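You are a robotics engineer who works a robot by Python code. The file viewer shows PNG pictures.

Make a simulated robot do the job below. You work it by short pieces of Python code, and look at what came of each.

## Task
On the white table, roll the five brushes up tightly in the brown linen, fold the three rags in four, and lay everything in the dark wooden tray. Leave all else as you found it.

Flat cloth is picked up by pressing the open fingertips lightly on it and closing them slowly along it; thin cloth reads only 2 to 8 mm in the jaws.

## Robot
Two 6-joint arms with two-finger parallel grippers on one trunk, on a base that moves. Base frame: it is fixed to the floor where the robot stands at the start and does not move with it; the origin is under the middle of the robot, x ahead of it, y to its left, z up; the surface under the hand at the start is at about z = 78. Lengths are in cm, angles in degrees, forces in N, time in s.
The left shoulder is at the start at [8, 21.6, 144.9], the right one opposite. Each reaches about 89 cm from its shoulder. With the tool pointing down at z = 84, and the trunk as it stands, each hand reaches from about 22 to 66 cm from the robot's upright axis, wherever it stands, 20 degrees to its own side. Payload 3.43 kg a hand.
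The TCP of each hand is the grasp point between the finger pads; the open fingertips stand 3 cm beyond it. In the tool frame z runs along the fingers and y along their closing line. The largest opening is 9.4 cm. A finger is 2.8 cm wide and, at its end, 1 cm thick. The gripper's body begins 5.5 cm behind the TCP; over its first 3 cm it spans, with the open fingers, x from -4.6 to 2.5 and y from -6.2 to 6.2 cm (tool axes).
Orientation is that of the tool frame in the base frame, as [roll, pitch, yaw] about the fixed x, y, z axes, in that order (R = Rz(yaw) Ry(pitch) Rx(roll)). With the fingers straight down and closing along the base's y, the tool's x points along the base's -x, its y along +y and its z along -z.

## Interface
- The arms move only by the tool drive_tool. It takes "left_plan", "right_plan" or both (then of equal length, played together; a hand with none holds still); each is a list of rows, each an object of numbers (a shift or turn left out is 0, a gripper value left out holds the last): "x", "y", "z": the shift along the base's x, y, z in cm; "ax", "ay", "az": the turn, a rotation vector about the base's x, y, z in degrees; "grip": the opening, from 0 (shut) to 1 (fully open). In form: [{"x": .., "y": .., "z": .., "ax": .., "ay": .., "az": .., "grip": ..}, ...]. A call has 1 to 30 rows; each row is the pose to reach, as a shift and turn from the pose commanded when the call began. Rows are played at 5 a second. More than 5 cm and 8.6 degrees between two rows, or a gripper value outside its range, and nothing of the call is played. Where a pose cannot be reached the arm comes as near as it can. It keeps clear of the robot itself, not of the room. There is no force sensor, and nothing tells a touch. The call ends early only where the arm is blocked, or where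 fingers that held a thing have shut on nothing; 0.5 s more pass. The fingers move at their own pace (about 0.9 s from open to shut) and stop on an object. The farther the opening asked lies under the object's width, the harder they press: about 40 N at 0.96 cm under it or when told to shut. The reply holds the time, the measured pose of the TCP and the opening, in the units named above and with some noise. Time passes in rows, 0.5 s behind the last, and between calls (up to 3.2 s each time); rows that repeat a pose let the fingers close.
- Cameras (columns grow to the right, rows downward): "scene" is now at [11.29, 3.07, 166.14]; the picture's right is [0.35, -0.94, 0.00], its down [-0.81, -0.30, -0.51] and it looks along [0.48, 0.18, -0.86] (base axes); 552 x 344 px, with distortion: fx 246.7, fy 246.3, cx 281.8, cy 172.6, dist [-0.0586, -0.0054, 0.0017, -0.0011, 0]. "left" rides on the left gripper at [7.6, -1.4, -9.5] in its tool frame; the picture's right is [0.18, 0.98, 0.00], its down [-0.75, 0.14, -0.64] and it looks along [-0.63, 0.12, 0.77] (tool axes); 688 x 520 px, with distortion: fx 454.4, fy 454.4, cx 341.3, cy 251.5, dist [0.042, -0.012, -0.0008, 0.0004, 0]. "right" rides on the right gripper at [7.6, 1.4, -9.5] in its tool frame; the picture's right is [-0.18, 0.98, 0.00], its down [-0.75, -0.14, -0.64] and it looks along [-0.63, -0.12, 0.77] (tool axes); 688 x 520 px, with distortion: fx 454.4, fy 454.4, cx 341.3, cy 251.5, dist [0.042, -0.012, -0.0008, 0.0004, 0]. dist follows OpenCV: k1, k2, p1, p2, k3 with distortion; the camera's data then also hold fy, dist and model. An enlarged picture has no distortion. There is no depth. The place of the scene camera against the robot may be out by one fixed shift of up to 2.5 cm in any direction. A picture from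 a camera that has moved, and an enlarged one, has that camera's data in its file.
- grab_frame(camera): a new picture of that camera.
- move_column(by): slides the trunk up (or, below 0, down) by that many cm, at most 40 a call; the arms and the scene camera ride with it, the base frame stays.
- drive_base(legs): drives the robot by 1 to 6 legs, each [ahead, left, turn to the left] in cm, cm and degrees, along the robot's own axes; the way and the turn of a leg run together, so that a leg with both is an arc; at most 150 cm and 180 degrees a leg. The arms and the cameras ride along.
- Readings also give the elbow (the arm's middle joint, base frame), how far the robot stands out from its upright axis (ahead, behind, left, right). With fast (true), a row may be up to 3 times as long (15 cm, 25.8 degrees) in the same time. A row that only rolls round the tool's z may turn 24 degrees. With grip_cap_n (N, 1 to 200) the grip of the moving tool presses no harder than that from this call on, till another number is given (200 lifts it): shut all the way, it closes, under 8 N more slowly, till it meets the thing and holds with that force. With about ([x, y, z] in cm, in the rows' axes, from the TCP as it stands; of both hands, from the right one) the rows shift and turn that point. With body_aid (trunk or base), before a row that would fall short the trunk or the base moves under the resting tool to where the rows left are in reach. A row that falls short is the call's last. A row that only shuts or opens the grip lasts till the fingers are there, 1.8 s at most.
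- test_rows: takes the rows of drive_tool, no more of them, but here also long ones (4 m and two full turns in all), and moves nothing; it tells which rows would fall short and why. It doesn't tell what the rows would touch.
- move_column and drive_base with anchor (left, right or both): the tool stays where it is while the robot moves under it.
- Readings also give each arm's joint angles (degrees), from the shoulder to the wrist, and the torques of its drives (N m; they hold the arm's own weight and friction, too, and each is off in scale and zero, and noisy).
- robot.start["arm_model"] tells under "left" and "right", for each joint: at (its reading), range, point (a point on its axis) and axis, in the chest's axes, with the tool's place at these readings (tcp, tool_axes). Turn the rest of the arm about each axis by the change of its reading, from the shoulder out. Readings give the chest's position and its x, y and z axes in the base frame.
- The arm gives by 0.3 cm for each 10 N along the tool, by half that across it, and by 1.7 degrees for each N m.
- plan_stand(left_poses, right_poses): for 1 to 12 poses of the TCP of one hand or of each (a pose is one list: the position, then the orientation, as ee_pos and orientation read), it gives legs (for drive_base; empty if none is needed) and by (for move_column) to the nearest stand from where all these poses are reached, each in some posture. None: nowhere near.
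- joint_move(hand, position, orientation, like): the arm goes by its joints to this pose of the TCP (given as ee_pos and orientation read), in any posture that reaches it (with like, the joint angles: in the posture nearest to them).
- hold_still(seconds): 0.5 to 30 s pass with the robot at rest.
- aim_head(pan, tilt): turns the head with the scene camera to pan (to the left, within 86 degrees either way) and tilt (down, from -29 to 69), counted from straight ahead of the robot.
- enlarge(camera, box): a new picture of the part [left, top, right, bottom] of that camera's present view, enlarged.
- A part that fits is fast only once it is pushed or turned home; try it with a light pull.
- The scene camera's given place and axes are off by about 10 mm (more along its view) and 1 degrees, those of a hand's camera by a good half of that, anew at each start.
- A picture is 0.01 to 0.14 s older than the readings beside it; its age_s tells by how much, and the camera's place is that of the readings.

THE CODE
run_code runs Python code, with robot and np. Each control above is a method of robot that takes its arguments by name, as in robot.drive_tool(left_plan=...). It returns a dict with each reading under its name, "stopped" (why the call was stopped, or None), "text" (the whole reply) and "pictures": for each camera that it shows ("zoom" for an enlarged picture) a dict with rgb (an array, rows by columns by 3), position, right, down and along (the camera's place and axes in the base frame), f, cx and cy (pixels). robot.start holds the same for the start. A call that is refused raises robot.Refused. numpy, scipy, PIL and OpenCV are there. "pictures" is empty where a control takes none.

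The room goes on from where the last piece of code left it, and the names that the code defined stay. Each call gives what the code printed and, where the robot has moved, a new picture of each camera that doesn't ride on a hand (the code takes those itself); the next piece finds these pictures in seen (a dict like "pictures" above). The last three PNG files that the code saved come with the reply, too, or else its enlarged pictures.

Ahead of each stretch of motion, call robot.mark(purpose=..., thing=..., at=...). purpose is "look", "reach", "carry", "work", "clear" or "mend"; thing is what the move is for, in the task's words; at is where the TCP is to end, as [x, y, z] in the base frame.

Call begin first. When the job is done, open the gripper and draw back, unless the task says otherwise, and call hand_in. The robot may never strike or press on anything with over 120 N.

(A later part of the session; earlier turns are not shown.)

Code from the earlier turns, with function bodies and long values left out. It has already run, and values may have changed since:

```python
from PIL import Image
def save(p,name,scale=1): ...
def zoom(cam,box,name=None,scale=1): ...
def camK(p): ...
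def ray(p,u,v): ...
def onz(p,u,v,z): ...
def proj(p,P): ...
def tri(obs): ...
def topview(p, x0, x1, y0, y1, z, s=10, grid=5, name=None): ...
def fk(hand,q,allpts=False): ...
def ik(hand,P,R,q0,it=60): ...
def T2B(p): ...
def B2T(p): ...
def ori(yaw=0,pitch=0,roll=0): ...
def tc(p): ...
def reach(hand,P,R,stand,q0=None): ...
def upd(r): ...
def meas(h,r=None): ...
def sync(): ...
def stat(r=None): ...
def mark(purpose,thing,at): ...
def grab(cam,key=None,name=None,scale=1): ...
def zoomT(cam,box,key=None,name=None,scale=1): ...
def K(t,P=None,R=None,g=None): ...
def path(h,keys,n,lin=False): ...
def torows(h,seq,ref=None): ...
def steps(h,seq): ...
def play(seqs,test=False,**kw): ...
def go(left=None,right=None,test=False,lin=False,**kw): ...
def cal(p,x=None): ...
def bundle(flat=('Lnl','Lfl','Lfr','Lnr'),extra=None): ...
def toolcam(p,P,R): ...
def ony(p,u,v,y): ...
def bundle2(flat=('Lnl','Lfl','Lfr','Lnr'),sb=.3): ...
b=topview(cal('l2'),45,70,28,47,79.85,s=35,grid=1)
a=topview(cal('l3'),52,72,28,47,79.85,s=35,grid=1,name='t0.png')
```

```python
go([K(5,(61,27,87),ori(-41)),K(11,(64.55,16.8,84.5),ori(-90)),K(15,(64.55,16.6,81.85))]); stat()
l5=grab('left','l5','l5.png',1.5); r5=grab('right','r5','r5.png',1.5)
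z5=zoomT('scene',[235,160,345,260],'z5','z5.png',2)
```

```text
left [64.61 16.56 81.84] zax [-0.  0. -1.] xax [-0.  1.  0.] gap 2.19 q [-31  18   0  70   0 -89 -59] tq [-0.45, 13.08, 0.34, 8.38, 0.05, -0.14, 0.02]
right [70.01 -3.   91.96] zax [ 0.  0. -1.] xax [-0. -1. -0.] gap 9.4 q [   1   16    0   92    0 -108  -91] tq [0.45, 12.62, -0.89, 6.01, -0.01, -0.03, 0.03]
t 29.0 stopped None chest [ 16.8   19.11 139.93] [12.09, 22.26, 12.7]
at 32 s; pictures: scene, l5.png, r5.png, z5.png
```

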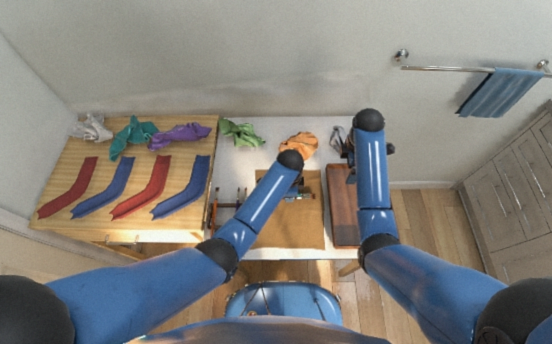

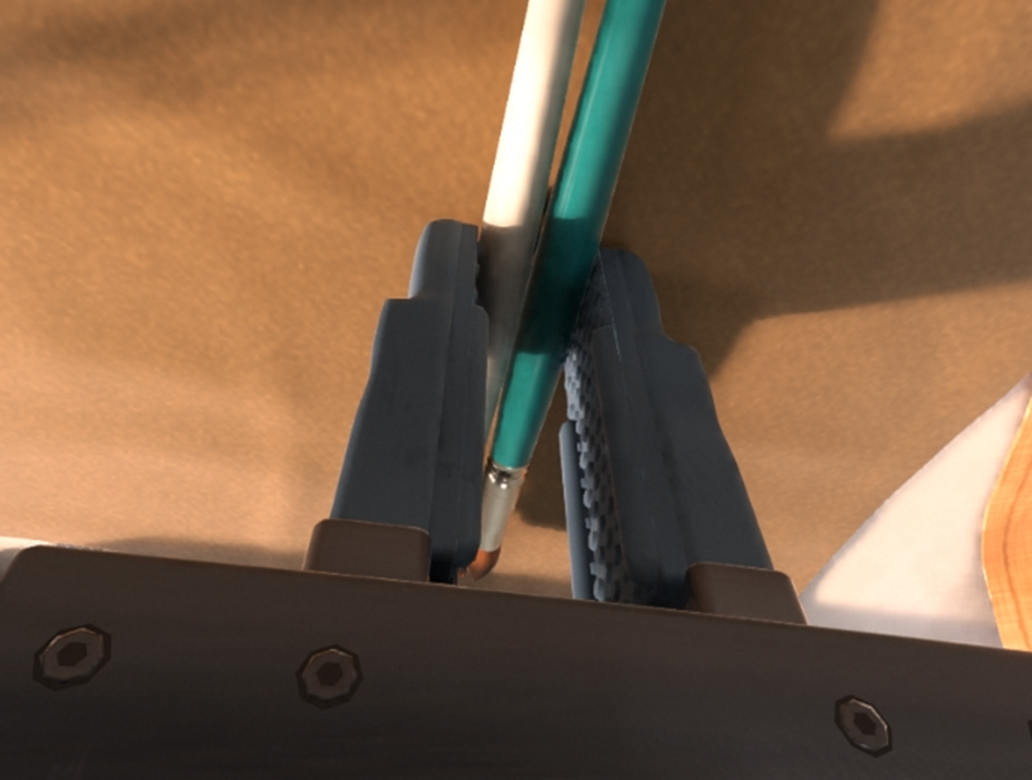

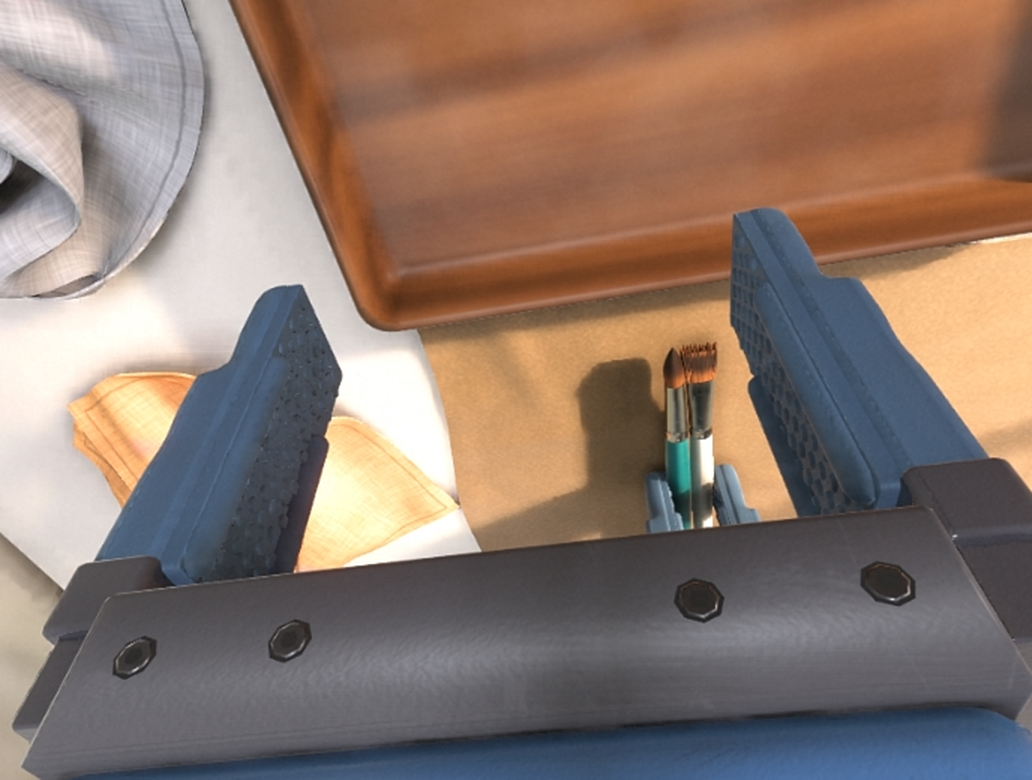

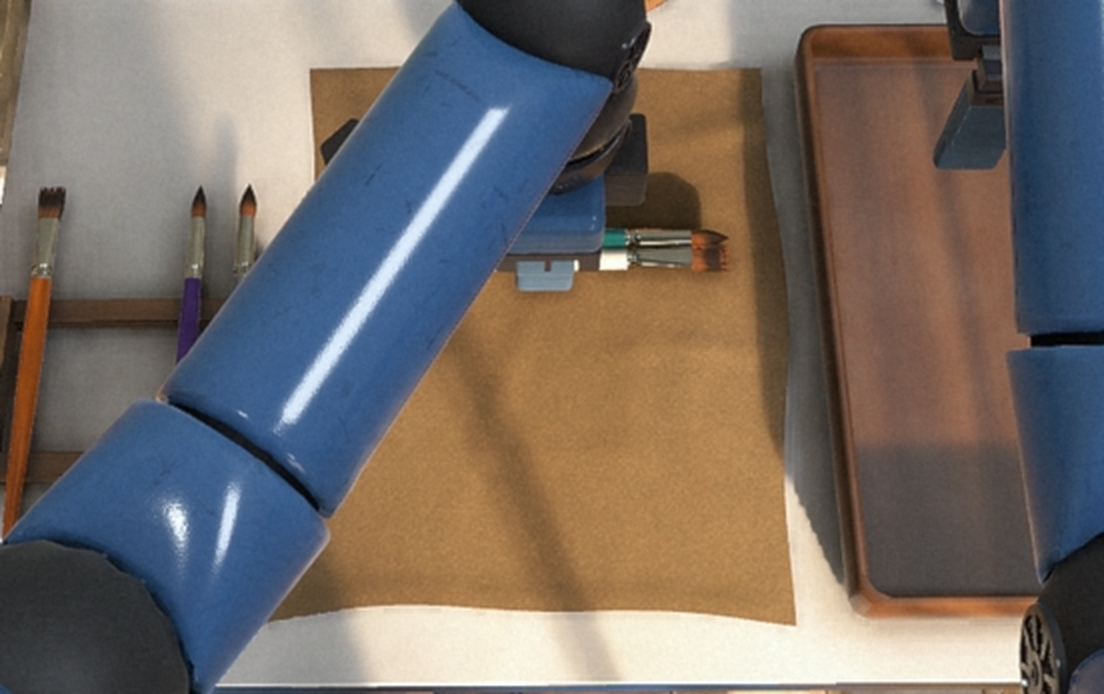

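```python
go([K(2,(64.55,16.6,81.5))]); stat()
l6=grab('left','l6','l6.png',1.5); r6=zoomT('right',[380,200,540,370],'r6','r6.png',1.5)
```

```text
left [64.55 16.56 81.51] zax [-0.  0. -1.] xax [-0.  1.  0.] gap 2.19 q [-31  18   0  70   0 -88 -59] tq [-0.33, 13.71, 0.52, 8.29, 0.01, 0.06, -0.01]
right [70.   -3.   91.96] zax [ 0.  0. -1.] xax [-0. -1. -0.] gap 9.4 q [   1   16    0   92    0 -108  -91] tq [0.47, 12.55, -0.85, 6.16, -0.03, -0.04, 0.03]
t 34.2 stopped None chest [ 16.8   19.1  139.93] [12.09, 22.26, 12.7]
at 36 s; pictures: scene, l6.png, r6.png
```

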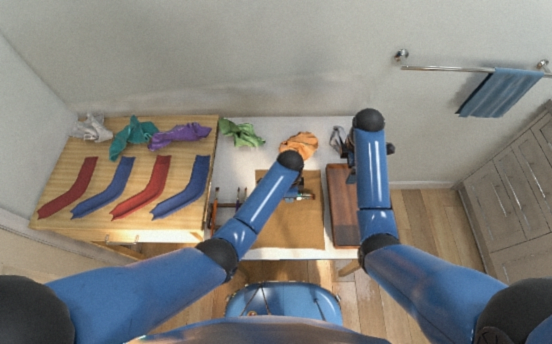

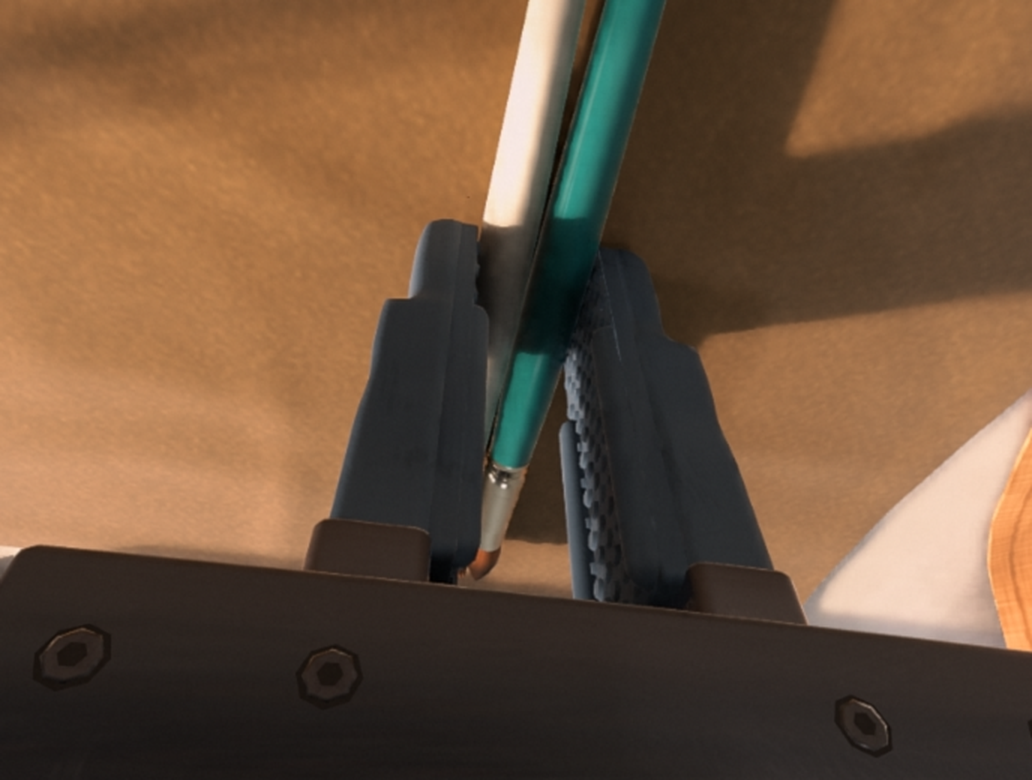

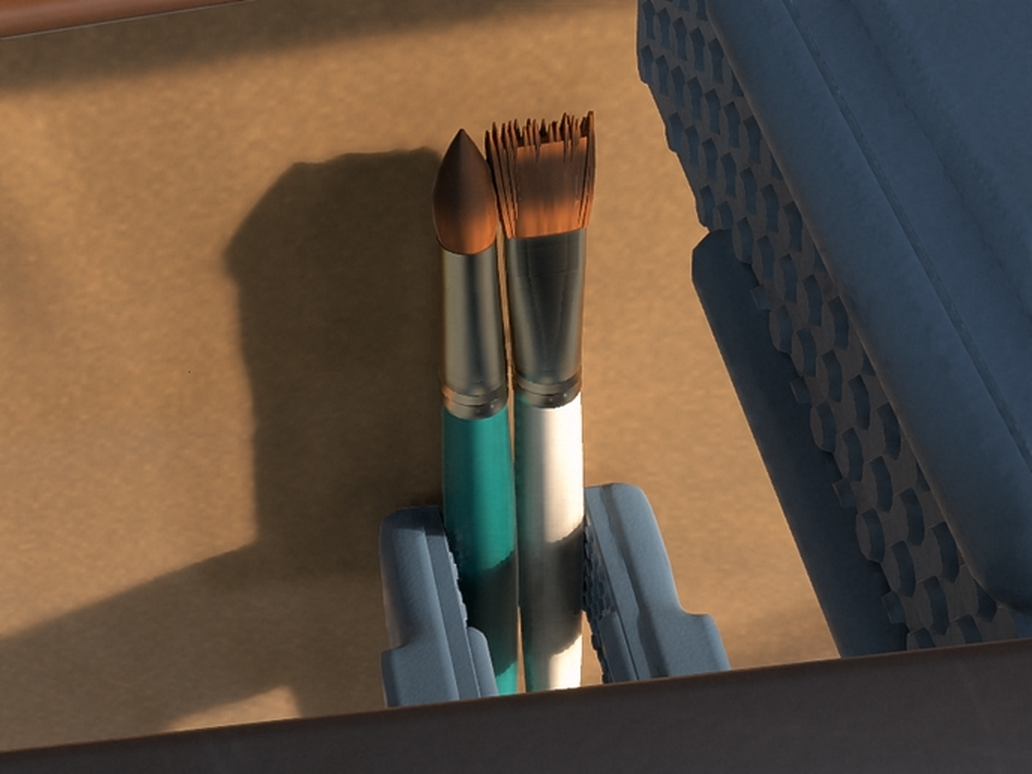

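```python
go([K(1,(64.55,16.6,81.3))]); stat()
mark('clear','brushes',(64.3,17.2,85))
go([K(1,g=2.9)])
mark('reach','brushes',(58.4,42.0,84.5))
go([K(3,(64.5,16.8,84.3)),K(9,(61,31,87),ori(-42)),K(14,(58.4,42.0,85),ori(0),2.4)]); stat()
l7=grab('left','l7','l7.png',1.5); r7=grab('right','r7','r7.png',1.5)
z7=zoomT('scene',[235,160,345,260],'z7','z7.png',2)
```

```text
left [64.5  16.55 81.31] zax [-0.  0. -1.] xax [-0.  1.  0.] gap 2.19 q [-31  18   0  70   0 -88 -58] tq [-0.51, 13.17, 0.28, 8.35, 0.03, -0.11, 0.05]
right [70.   -3.   91.96] zax [ 0.  0. -1.] xax [-0. -1. -0.] gap 9.4 q [   1   16    0   92    0 -108  -91] tq [0.42, 12.56, -0.82, 6.02, -0.01, 0.0, 0.04]
t 38.4 stopped None chest [ 16.8   19.1  139.94] [12.09, 22.26, 12.7]
left [58.42 41.96 84.97] zax [ 0. -0. -1.] xax [-1. -0.  0.] gap 2.3 q [   2   -3    0  103    0 -100   -2] tq [-0.12, 6.93, 0.43, 8.02, 0.06, 0.03, -0.09]
right [70.   -3.   91.95] zax [ 0.  0. -1.] xax [-0. -1. -0.] gap 9.4 q [   1   16    0   92    0 -108  -91] tq [0.44, 12.62, -0.77, 6.11, -0.01, -0.03, 0.03]
t 42.8 stopped None chest [ 16.8   19.1  139.93] [12.09, 22.26, 12.7]
at 43 s; pictures: scene, l7.png, r7.png, z7.png
```

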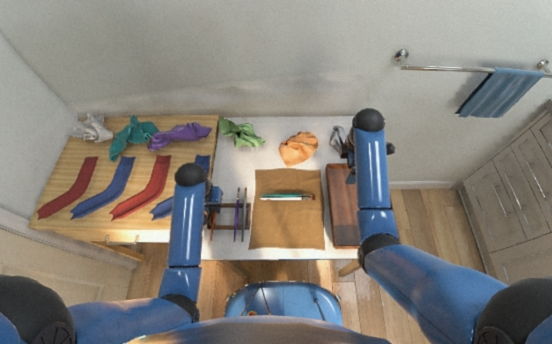

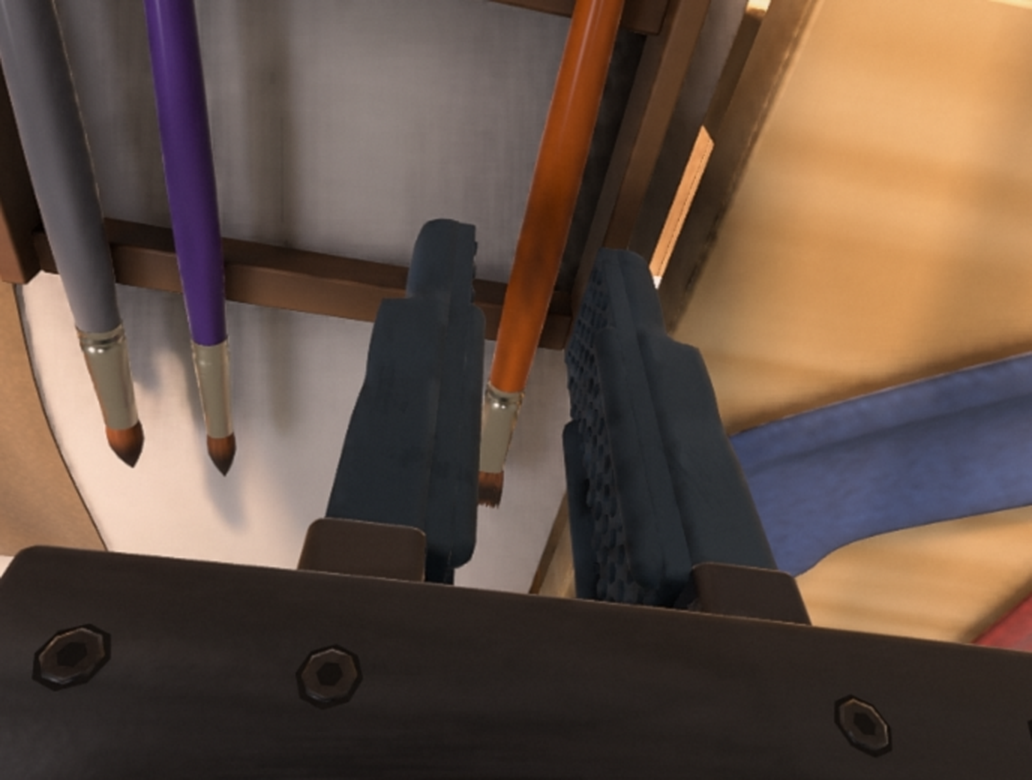

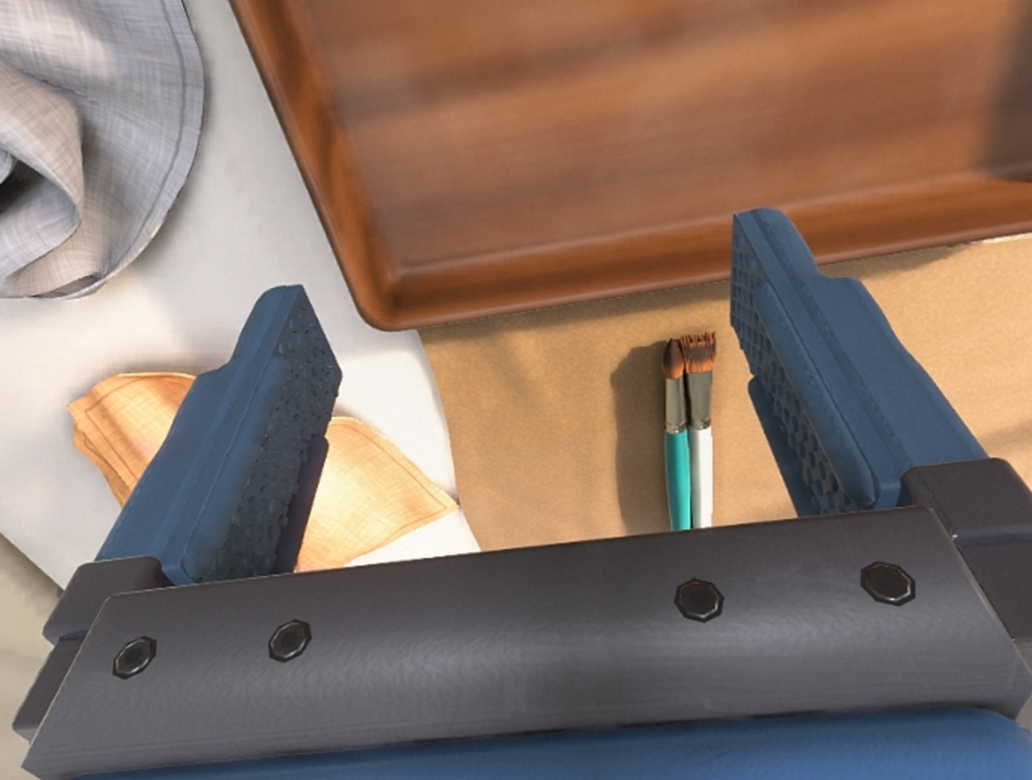

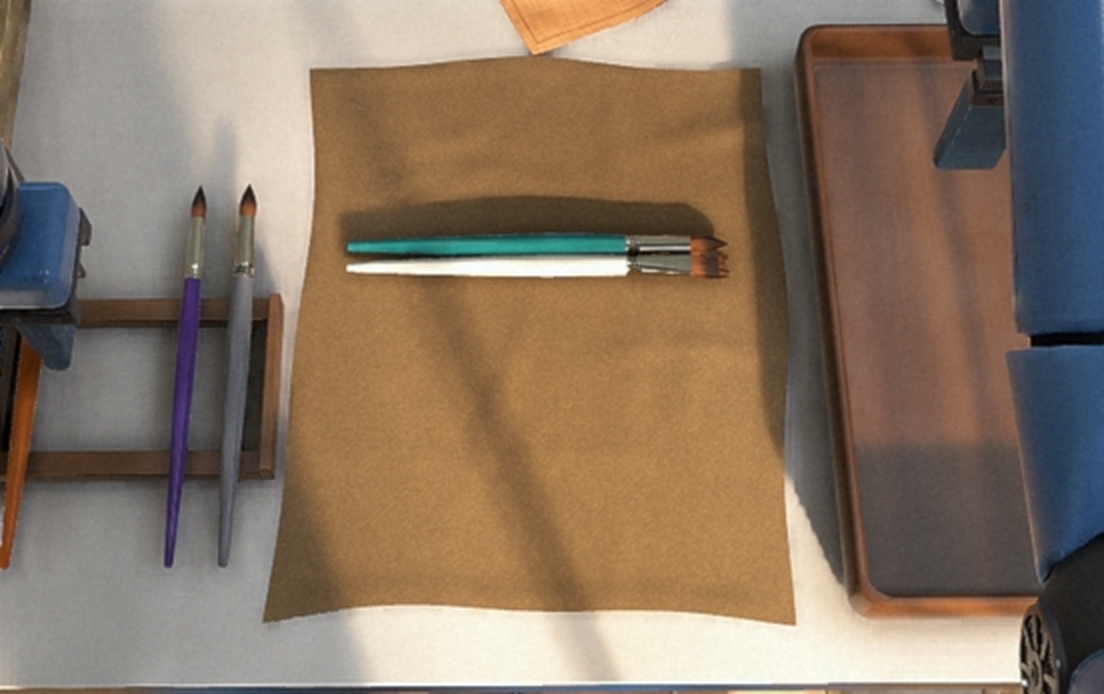

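```python
go([K(3,(58.4,41.95,83.1)),K(6,(58.4,41.5,82.45))])
go([K(1,g=0.3)]); stat()
mark('carry','brushes',(66.25,16.6,82.45))
go([K(3,(58.4,41.2,85.5)),K(9,(62,28,87),ori(-45)),K(15,(66.25,16.8,84.5),ori(-90)),K(18,(66.25,16.6,82.45))]); stat()
l8=grab('left','l8','l8.png',1.5); r8=zoomT('right',[370,200,530,370],'r8','r8.png',1.5)
z8=zoomT('scene',[235,160,345,260],'z8','z8.png',2)
```

```text
left [58.45 41.49 82.81] zax [ 0.  0. -1.] xax [-1. -0. -0.] gap 1.03 q [  1  -3   0  99   0 -96  -1] tq [-0.45, 4.83, 0.35, 5.34, 0.35, -0.09, 0.05]
right [69.96 -3.   91.98] zax [ 0.  0. -1.] xax [-0. -1. -0.] gap 9.4 q [   1   16    0   92    0 -108  -91] tq [0.38, 12.57, -0.94, 6.1, -0.03, -0.03, 0.02]
t 45.7 stopped None chest [ 16.73  19.08 139.93] [12.09, 22.27, 12.7]
left [66.27 16.62 82.42] zax [-0. -0. -1.] xax [-0.  1. -0.] gap 1.03 q [-30  21   0  68   0 -89 -60] tq [-0.43, 13.68, 0.22, 8.75, 0.03, 0.02, -0.02]
right [70.01 -3.01 91.95] zax [ 0.  0. -1.] xax [-0. -1. -0.] gap 9.4 q [   1   16    0   92    0 -108  -91] tq [0.47, 12.59, -0.9, 6.07, 0.0, -0.01, 0.03]
t 49.6 stopped None chest [ 16.81  19.08 139.93] [12.09, 22.26, 12.7]
at 50 s; pictures: scene, l8.png, r8.png, z8.png
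```

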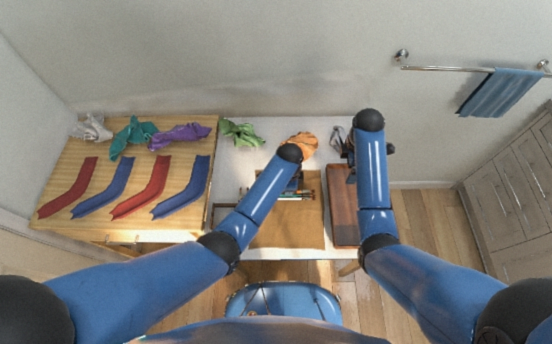

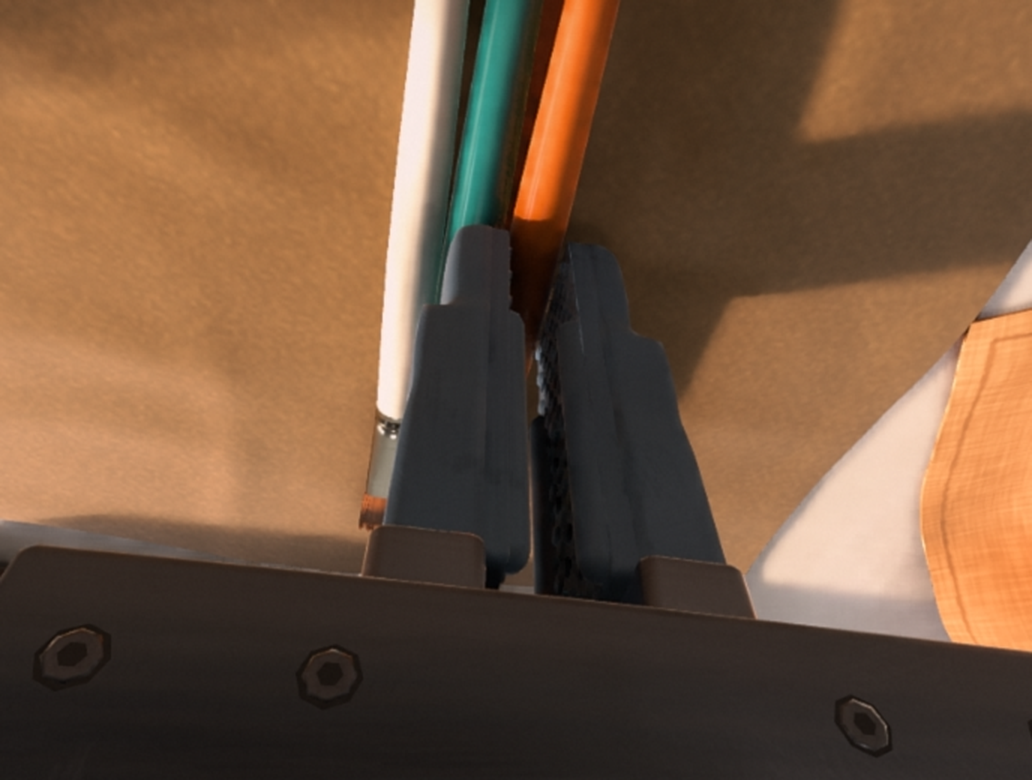

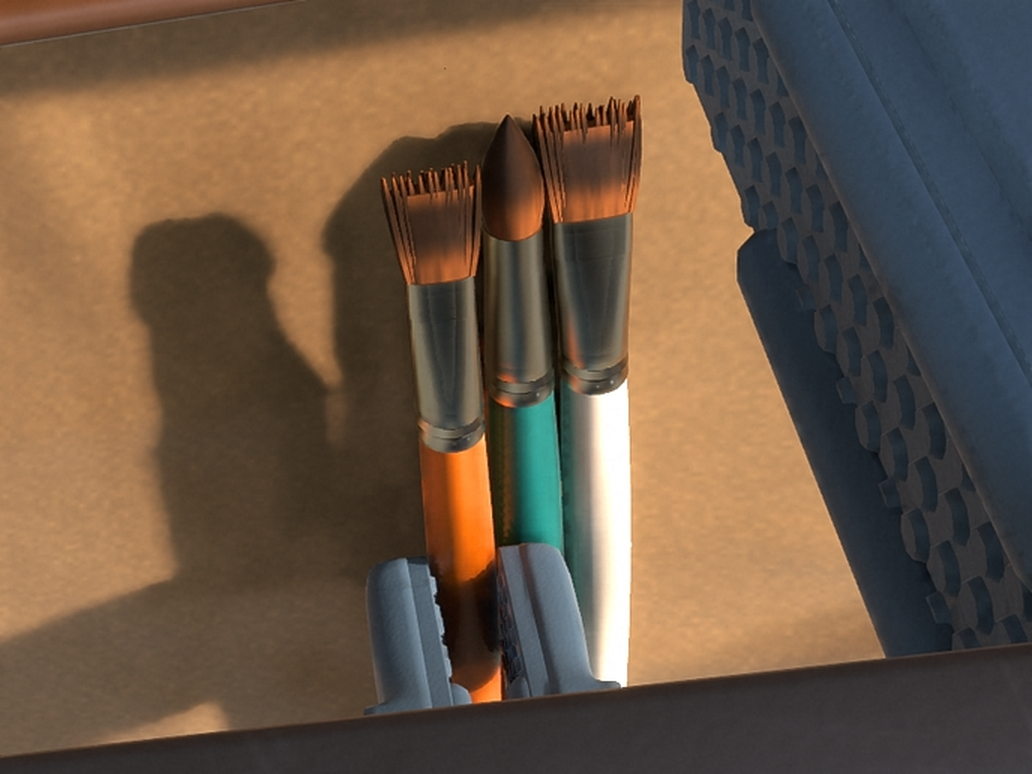

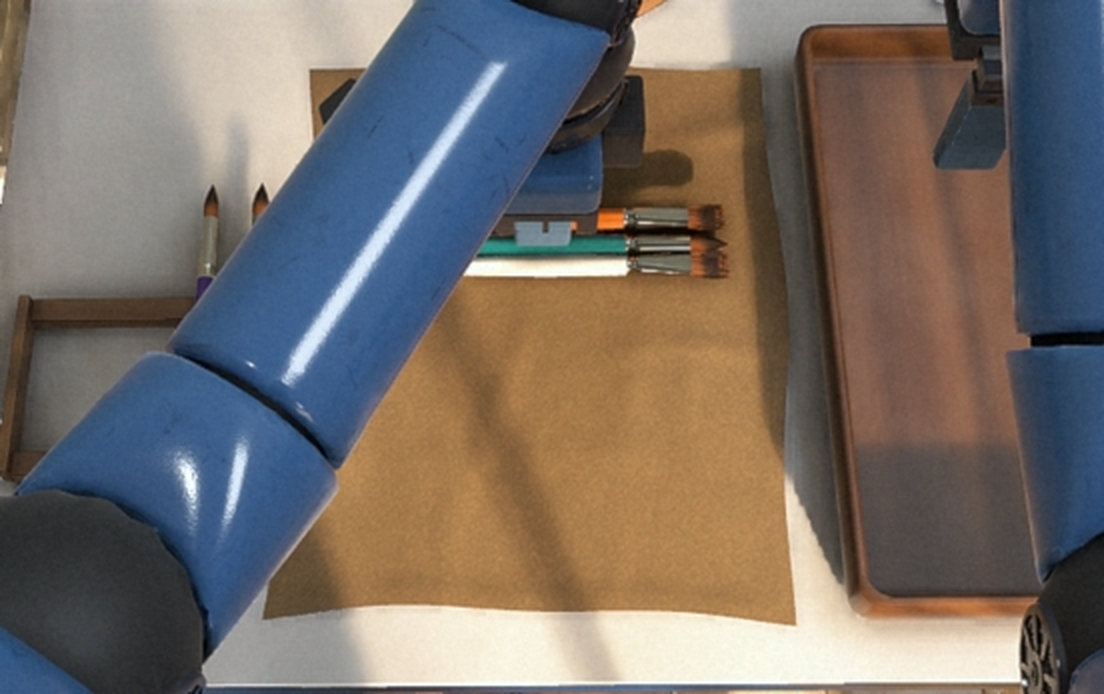

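```python
mark('clear','brushes',(66.1,17,85))
go([K(1,g=1.7)])
mark('reach','brushes',(58.4,32.6,85.5))
go([K(3,(66.1,16.8,84.8)),K(9,(62,26,87),ori(-42)),K(14,(58.4,32.6,85.5),ori(0),4.2)]); stat()
l9=grab('left','l9'); r9=zoomT('right',[370,200,530,370],'r9','r9.png',1.5)
z9=zoomT('scene',[235,160,345,260],'z9','z9.png',2)
a=topview(cal('l9'),52,72,26,47,79.8,s=40,grid=1,name='t0.png')
```

```text
left [58.35 32.64 85.47] zax [ 0. -0. -1.] xax [-1.   -0.01 -0.  ] gap 4.21 q [ -14   -2    0  103    0 -101   14] tq [-0.45, 7.66, 0.05, 8.19, -0.01, 0.03, -0.02]
right [69.99 -2.99 91.96] zax [ 0.  0. -1.] xax [-0. -1. -0.] gap 9.4 q [   1   16    0   92    0 -108  -91] tq [0.43, 12.55, -0.86, 6.17, -0.02, -0.03, 0.02]
t 53.9 stopped None chest [ 16.79  19.11 139.93] [12.09, 22.26, 12.7]
at 54 s; pictures: scene, r9.png, z9.png, t0.png
```

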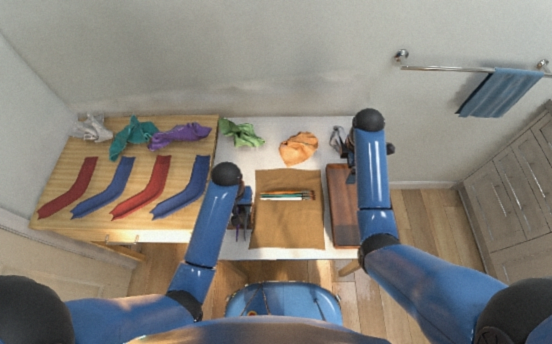

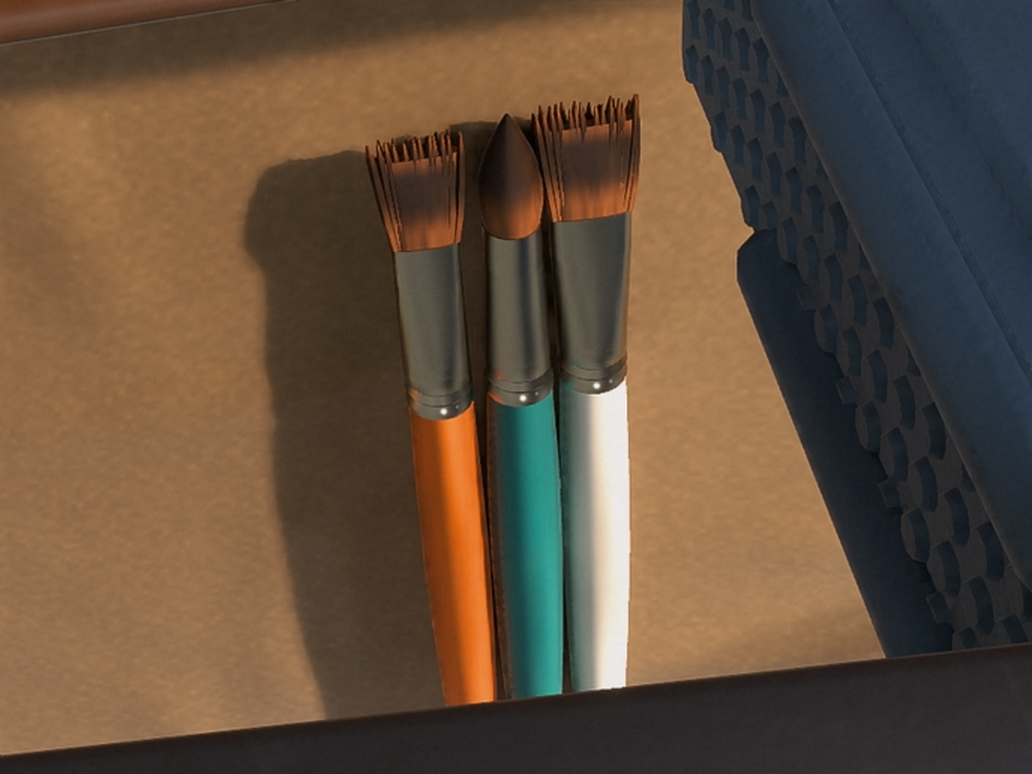

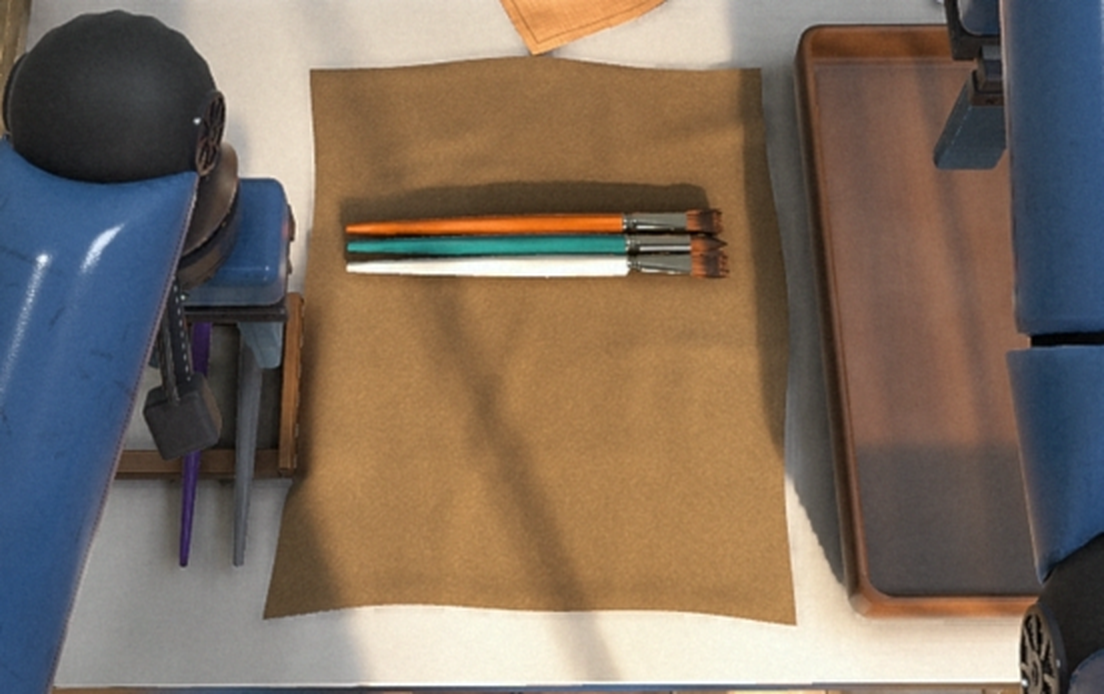

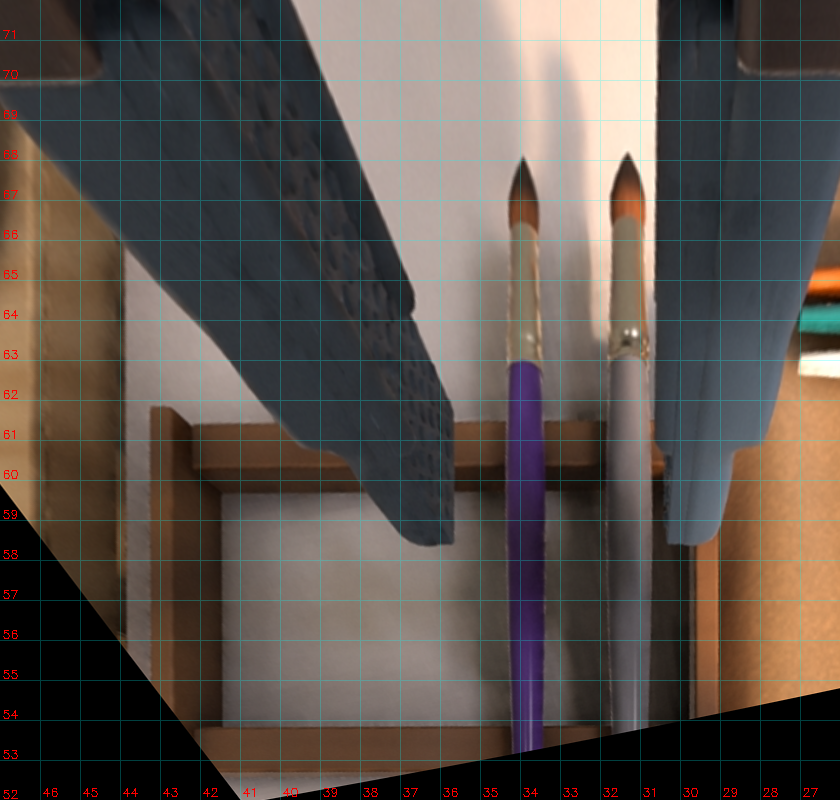

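```python
go([K(2,(58.4,32.95,84.0)),K(5,(58.4,32.95,82.45))]); stat()
assert meas('left')[0][2]<82.6
go([K(1,g=1.0)]); stat()
mark('carry','brushes',(65.12,16.6,82.5))
go([K(3,(58.4,32.8,85.5)),K(9,(62,24,87),ori(-45)),K(15,(65.12,16.7,84.5),ori(-90)),K(18,(65.12,16.6,82.55))]); stat()
l10=grab('left','l10','l10.png',1.5); r10=zoomT('right',[370,200,530,370],'r10','r10.png',1.5)
z10=zoomT('scene',[235,160,345,260],'z10','z10.png',2)
```

```text
left [58.34 32.97 82.79] zax [ 0.   -0.01 -1.  ] xax [-1. -0. -0.] gap 4.21 q [-13  -2   0  98   0 -96  13] tq [-0.37, 6.16, 0.35, 4.69, 0.1, 0.38, -0.02]
right [69.93 -3.   92.01] zax [ 0.01 -0.   -1.  ] xax [-0. -1.  0.] gap 9.4 q [   1   16    0   92    0 -108  -91] tq [0.38, 12.34, -0.92, 5.77, -0.02, 0.08, 0.04]
t 55.1 stopped None chest [ 16.68  19.1  139.95] [12.09, 22.26, 12.7]
Traceback (most recent call last):
  File "code21", line 3, in <module>
    assert meas('left')[0][2]<82.6
           ^^^^^^^^^^^^^^^^^^^^^^^
AssertionError
at 55 s; pictures: scene
```

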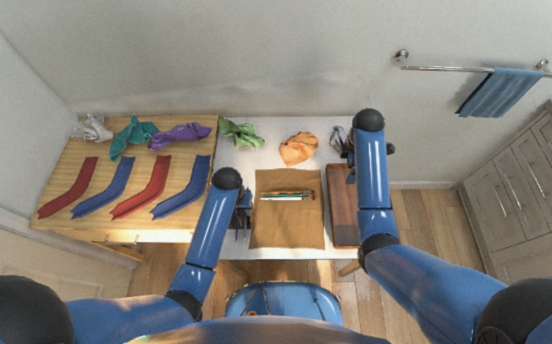

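```python
l10=grab('left','l10','l10.png',1.5); z10=zoomT('scene',[215,180,270,235],'z10','z10.png',2)
a=topview(cal('l10'),52,72,26,47,79.8,s=40,grid=1,name='t0.png')
```

```text
at 55 s; pictures: l10.png, z10.png, t0.png
```

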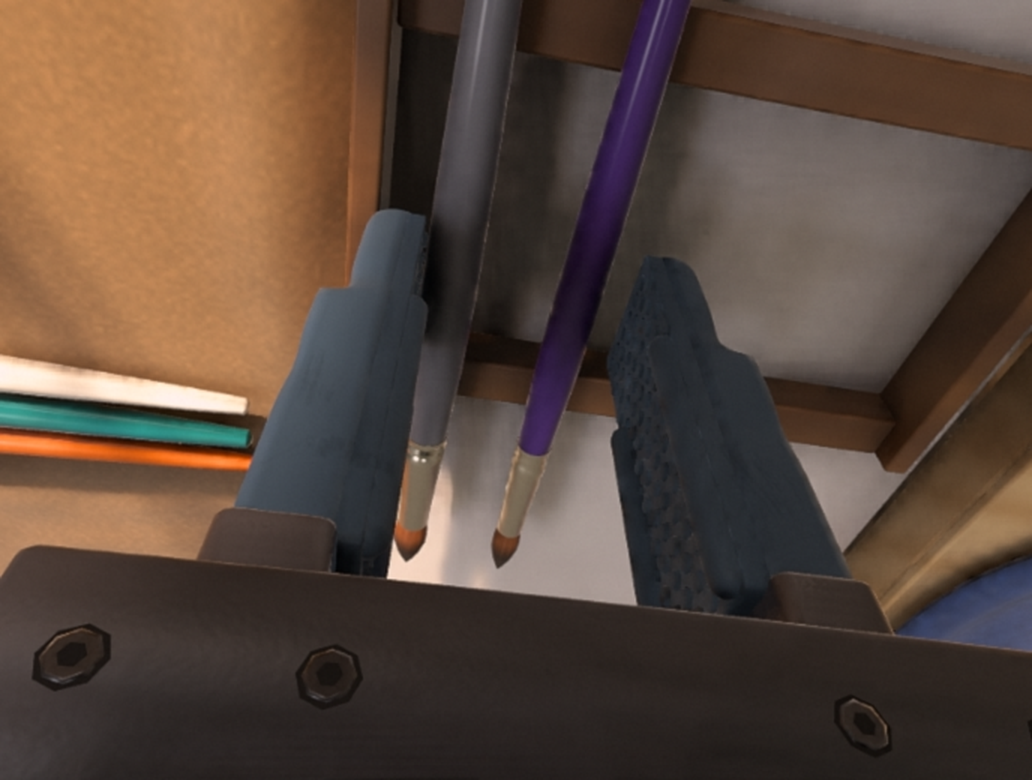

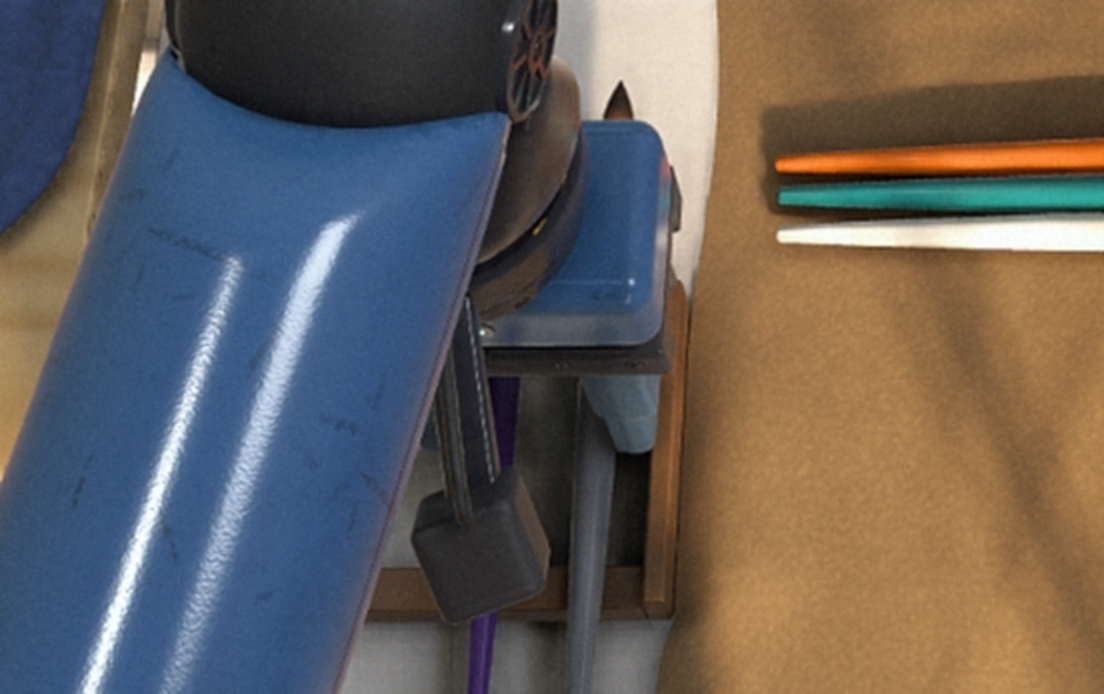

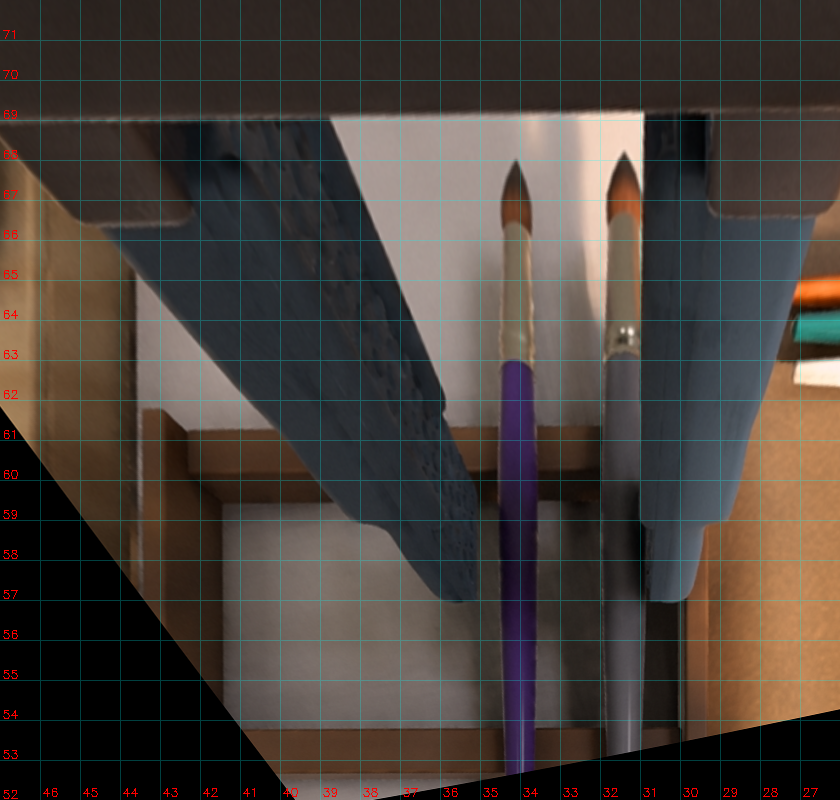

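```python
mark('mend','brush rack',(58.4,33.8,82.8))
go([K(3,(58.4,33.8,82.55)),K(4,(58.4,33.85,82.95)),K(5,(58.4,34.25,82.92)),K(7,(58.4,34.3,82.45))],lin=True); stat()
l10=grab('left','l10')
a=topview(cal('l10'),52,72,26,47,79.8,s=40,grid=1,name='t0.png')
```

```text
left [58.38 34.32 82.44] zax [ 0. -0. -1.] xax [-1. -0.  0.] gap 4.21 q [-11  -2   0  98   0 -96  11] tq [-0.29, 7.56, 0.34, 8.07, 0.01, 0.09, -0.01]
right [70.01 -2.99 91.96] zax [ 0.  0. -1.] xax [-0. -1. -0.] gap 9.4 q [   1   16    0   92    0 -108  -91] tq [0.45, 12.53, -0.89, 6.0, -0.02, -0.02, 0.02]
t 56.8 stopped None chest [ 16.81  19.1  139.93] [12.09, 22.27, 12.7]
at 57 s; pictures: scene, t0.png
```

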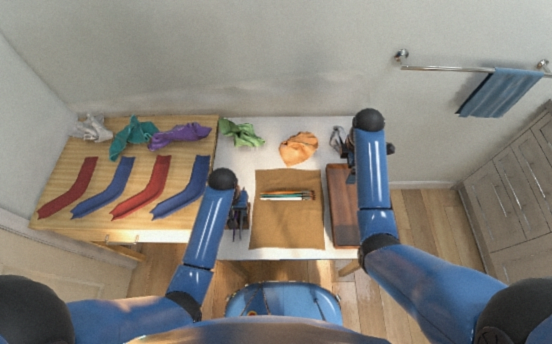

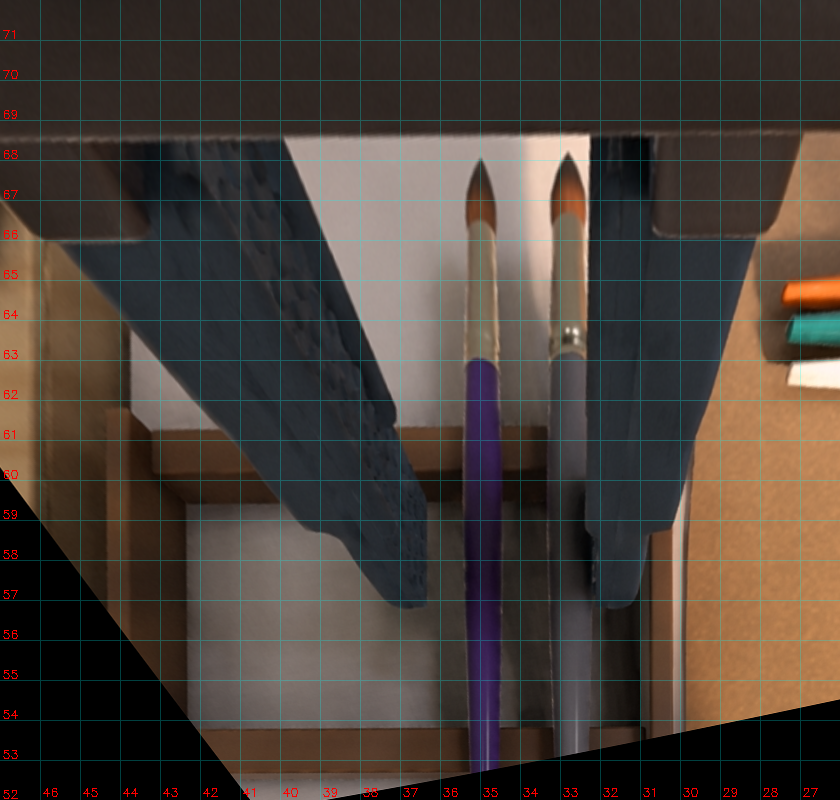

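```python
mark('reach','brushes',(58.4,34.3,82.45))
go([K(1,g=1.0)]); stat()
mark('carry','brushes',(65.12,16.6,82.5))
go([K(3,(58.4,34,85.5)),K(9,(62,24.5,87),ori(-45)),K(15,(65.12,16.7,84.5),ori(-90)),K(18,(65.12,16.6,82.55))]); stat()
l11=grab('left','l11','l11.png',1.5); r11=zoomT('right',[370,200,530,370],'r11','r11.png',1.5)
z11=zoomT('scene',[235,160,345,260],'z11','z11.png',2)
```

```text
left [58.39 34.32 82.44] zax [-0. -0. -1.] xax [-1. -0.  0.] gap 2.05 q [-11  -2   0  98   0 -96  11] tq [-0.55, 7.59, 0.27, 8.17, 0.08, -0.04, -0.05]
right [70.   -3.   91.96] zax [ 0.  0. -1.] xax [-0. -1. -0.] gap 9.4 q [   1   16    0   92    0 -108  -91] tq [0.36, 12.56, -0.84, 6.11, -0.01, -0.04, 0.02]
t 62.0 stopped None chest [ 16.79  19.11 139.93] [12.09, 22.26, 12.7]
left [65.1  16.63 82.53] zax [-0.  0. -1.] xax [ 0.  1. -0.] gap 2.05 q [-31  19   0  71   0 -90 -59] tq [-0.57, 13.22, -0.04, 8.59, 0.05, -0.08, 0.06]
right [70.01 -3.   91.96] zax [ 0.  0. -1.] xax [-0. -1. -0.] gap 9.4 q [   1   16    0   92    0 -108  -91] tq [0.41, 12.6, -0.84, 6.05, 0.01, -0.03, 0.03]
t 66.5 stopped None chest [ 16.8   19.11 139.93] [12.09, 22.26, 12.7]
at 69 s; pictures: scene, l11.png, r11.png, z11.png
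```

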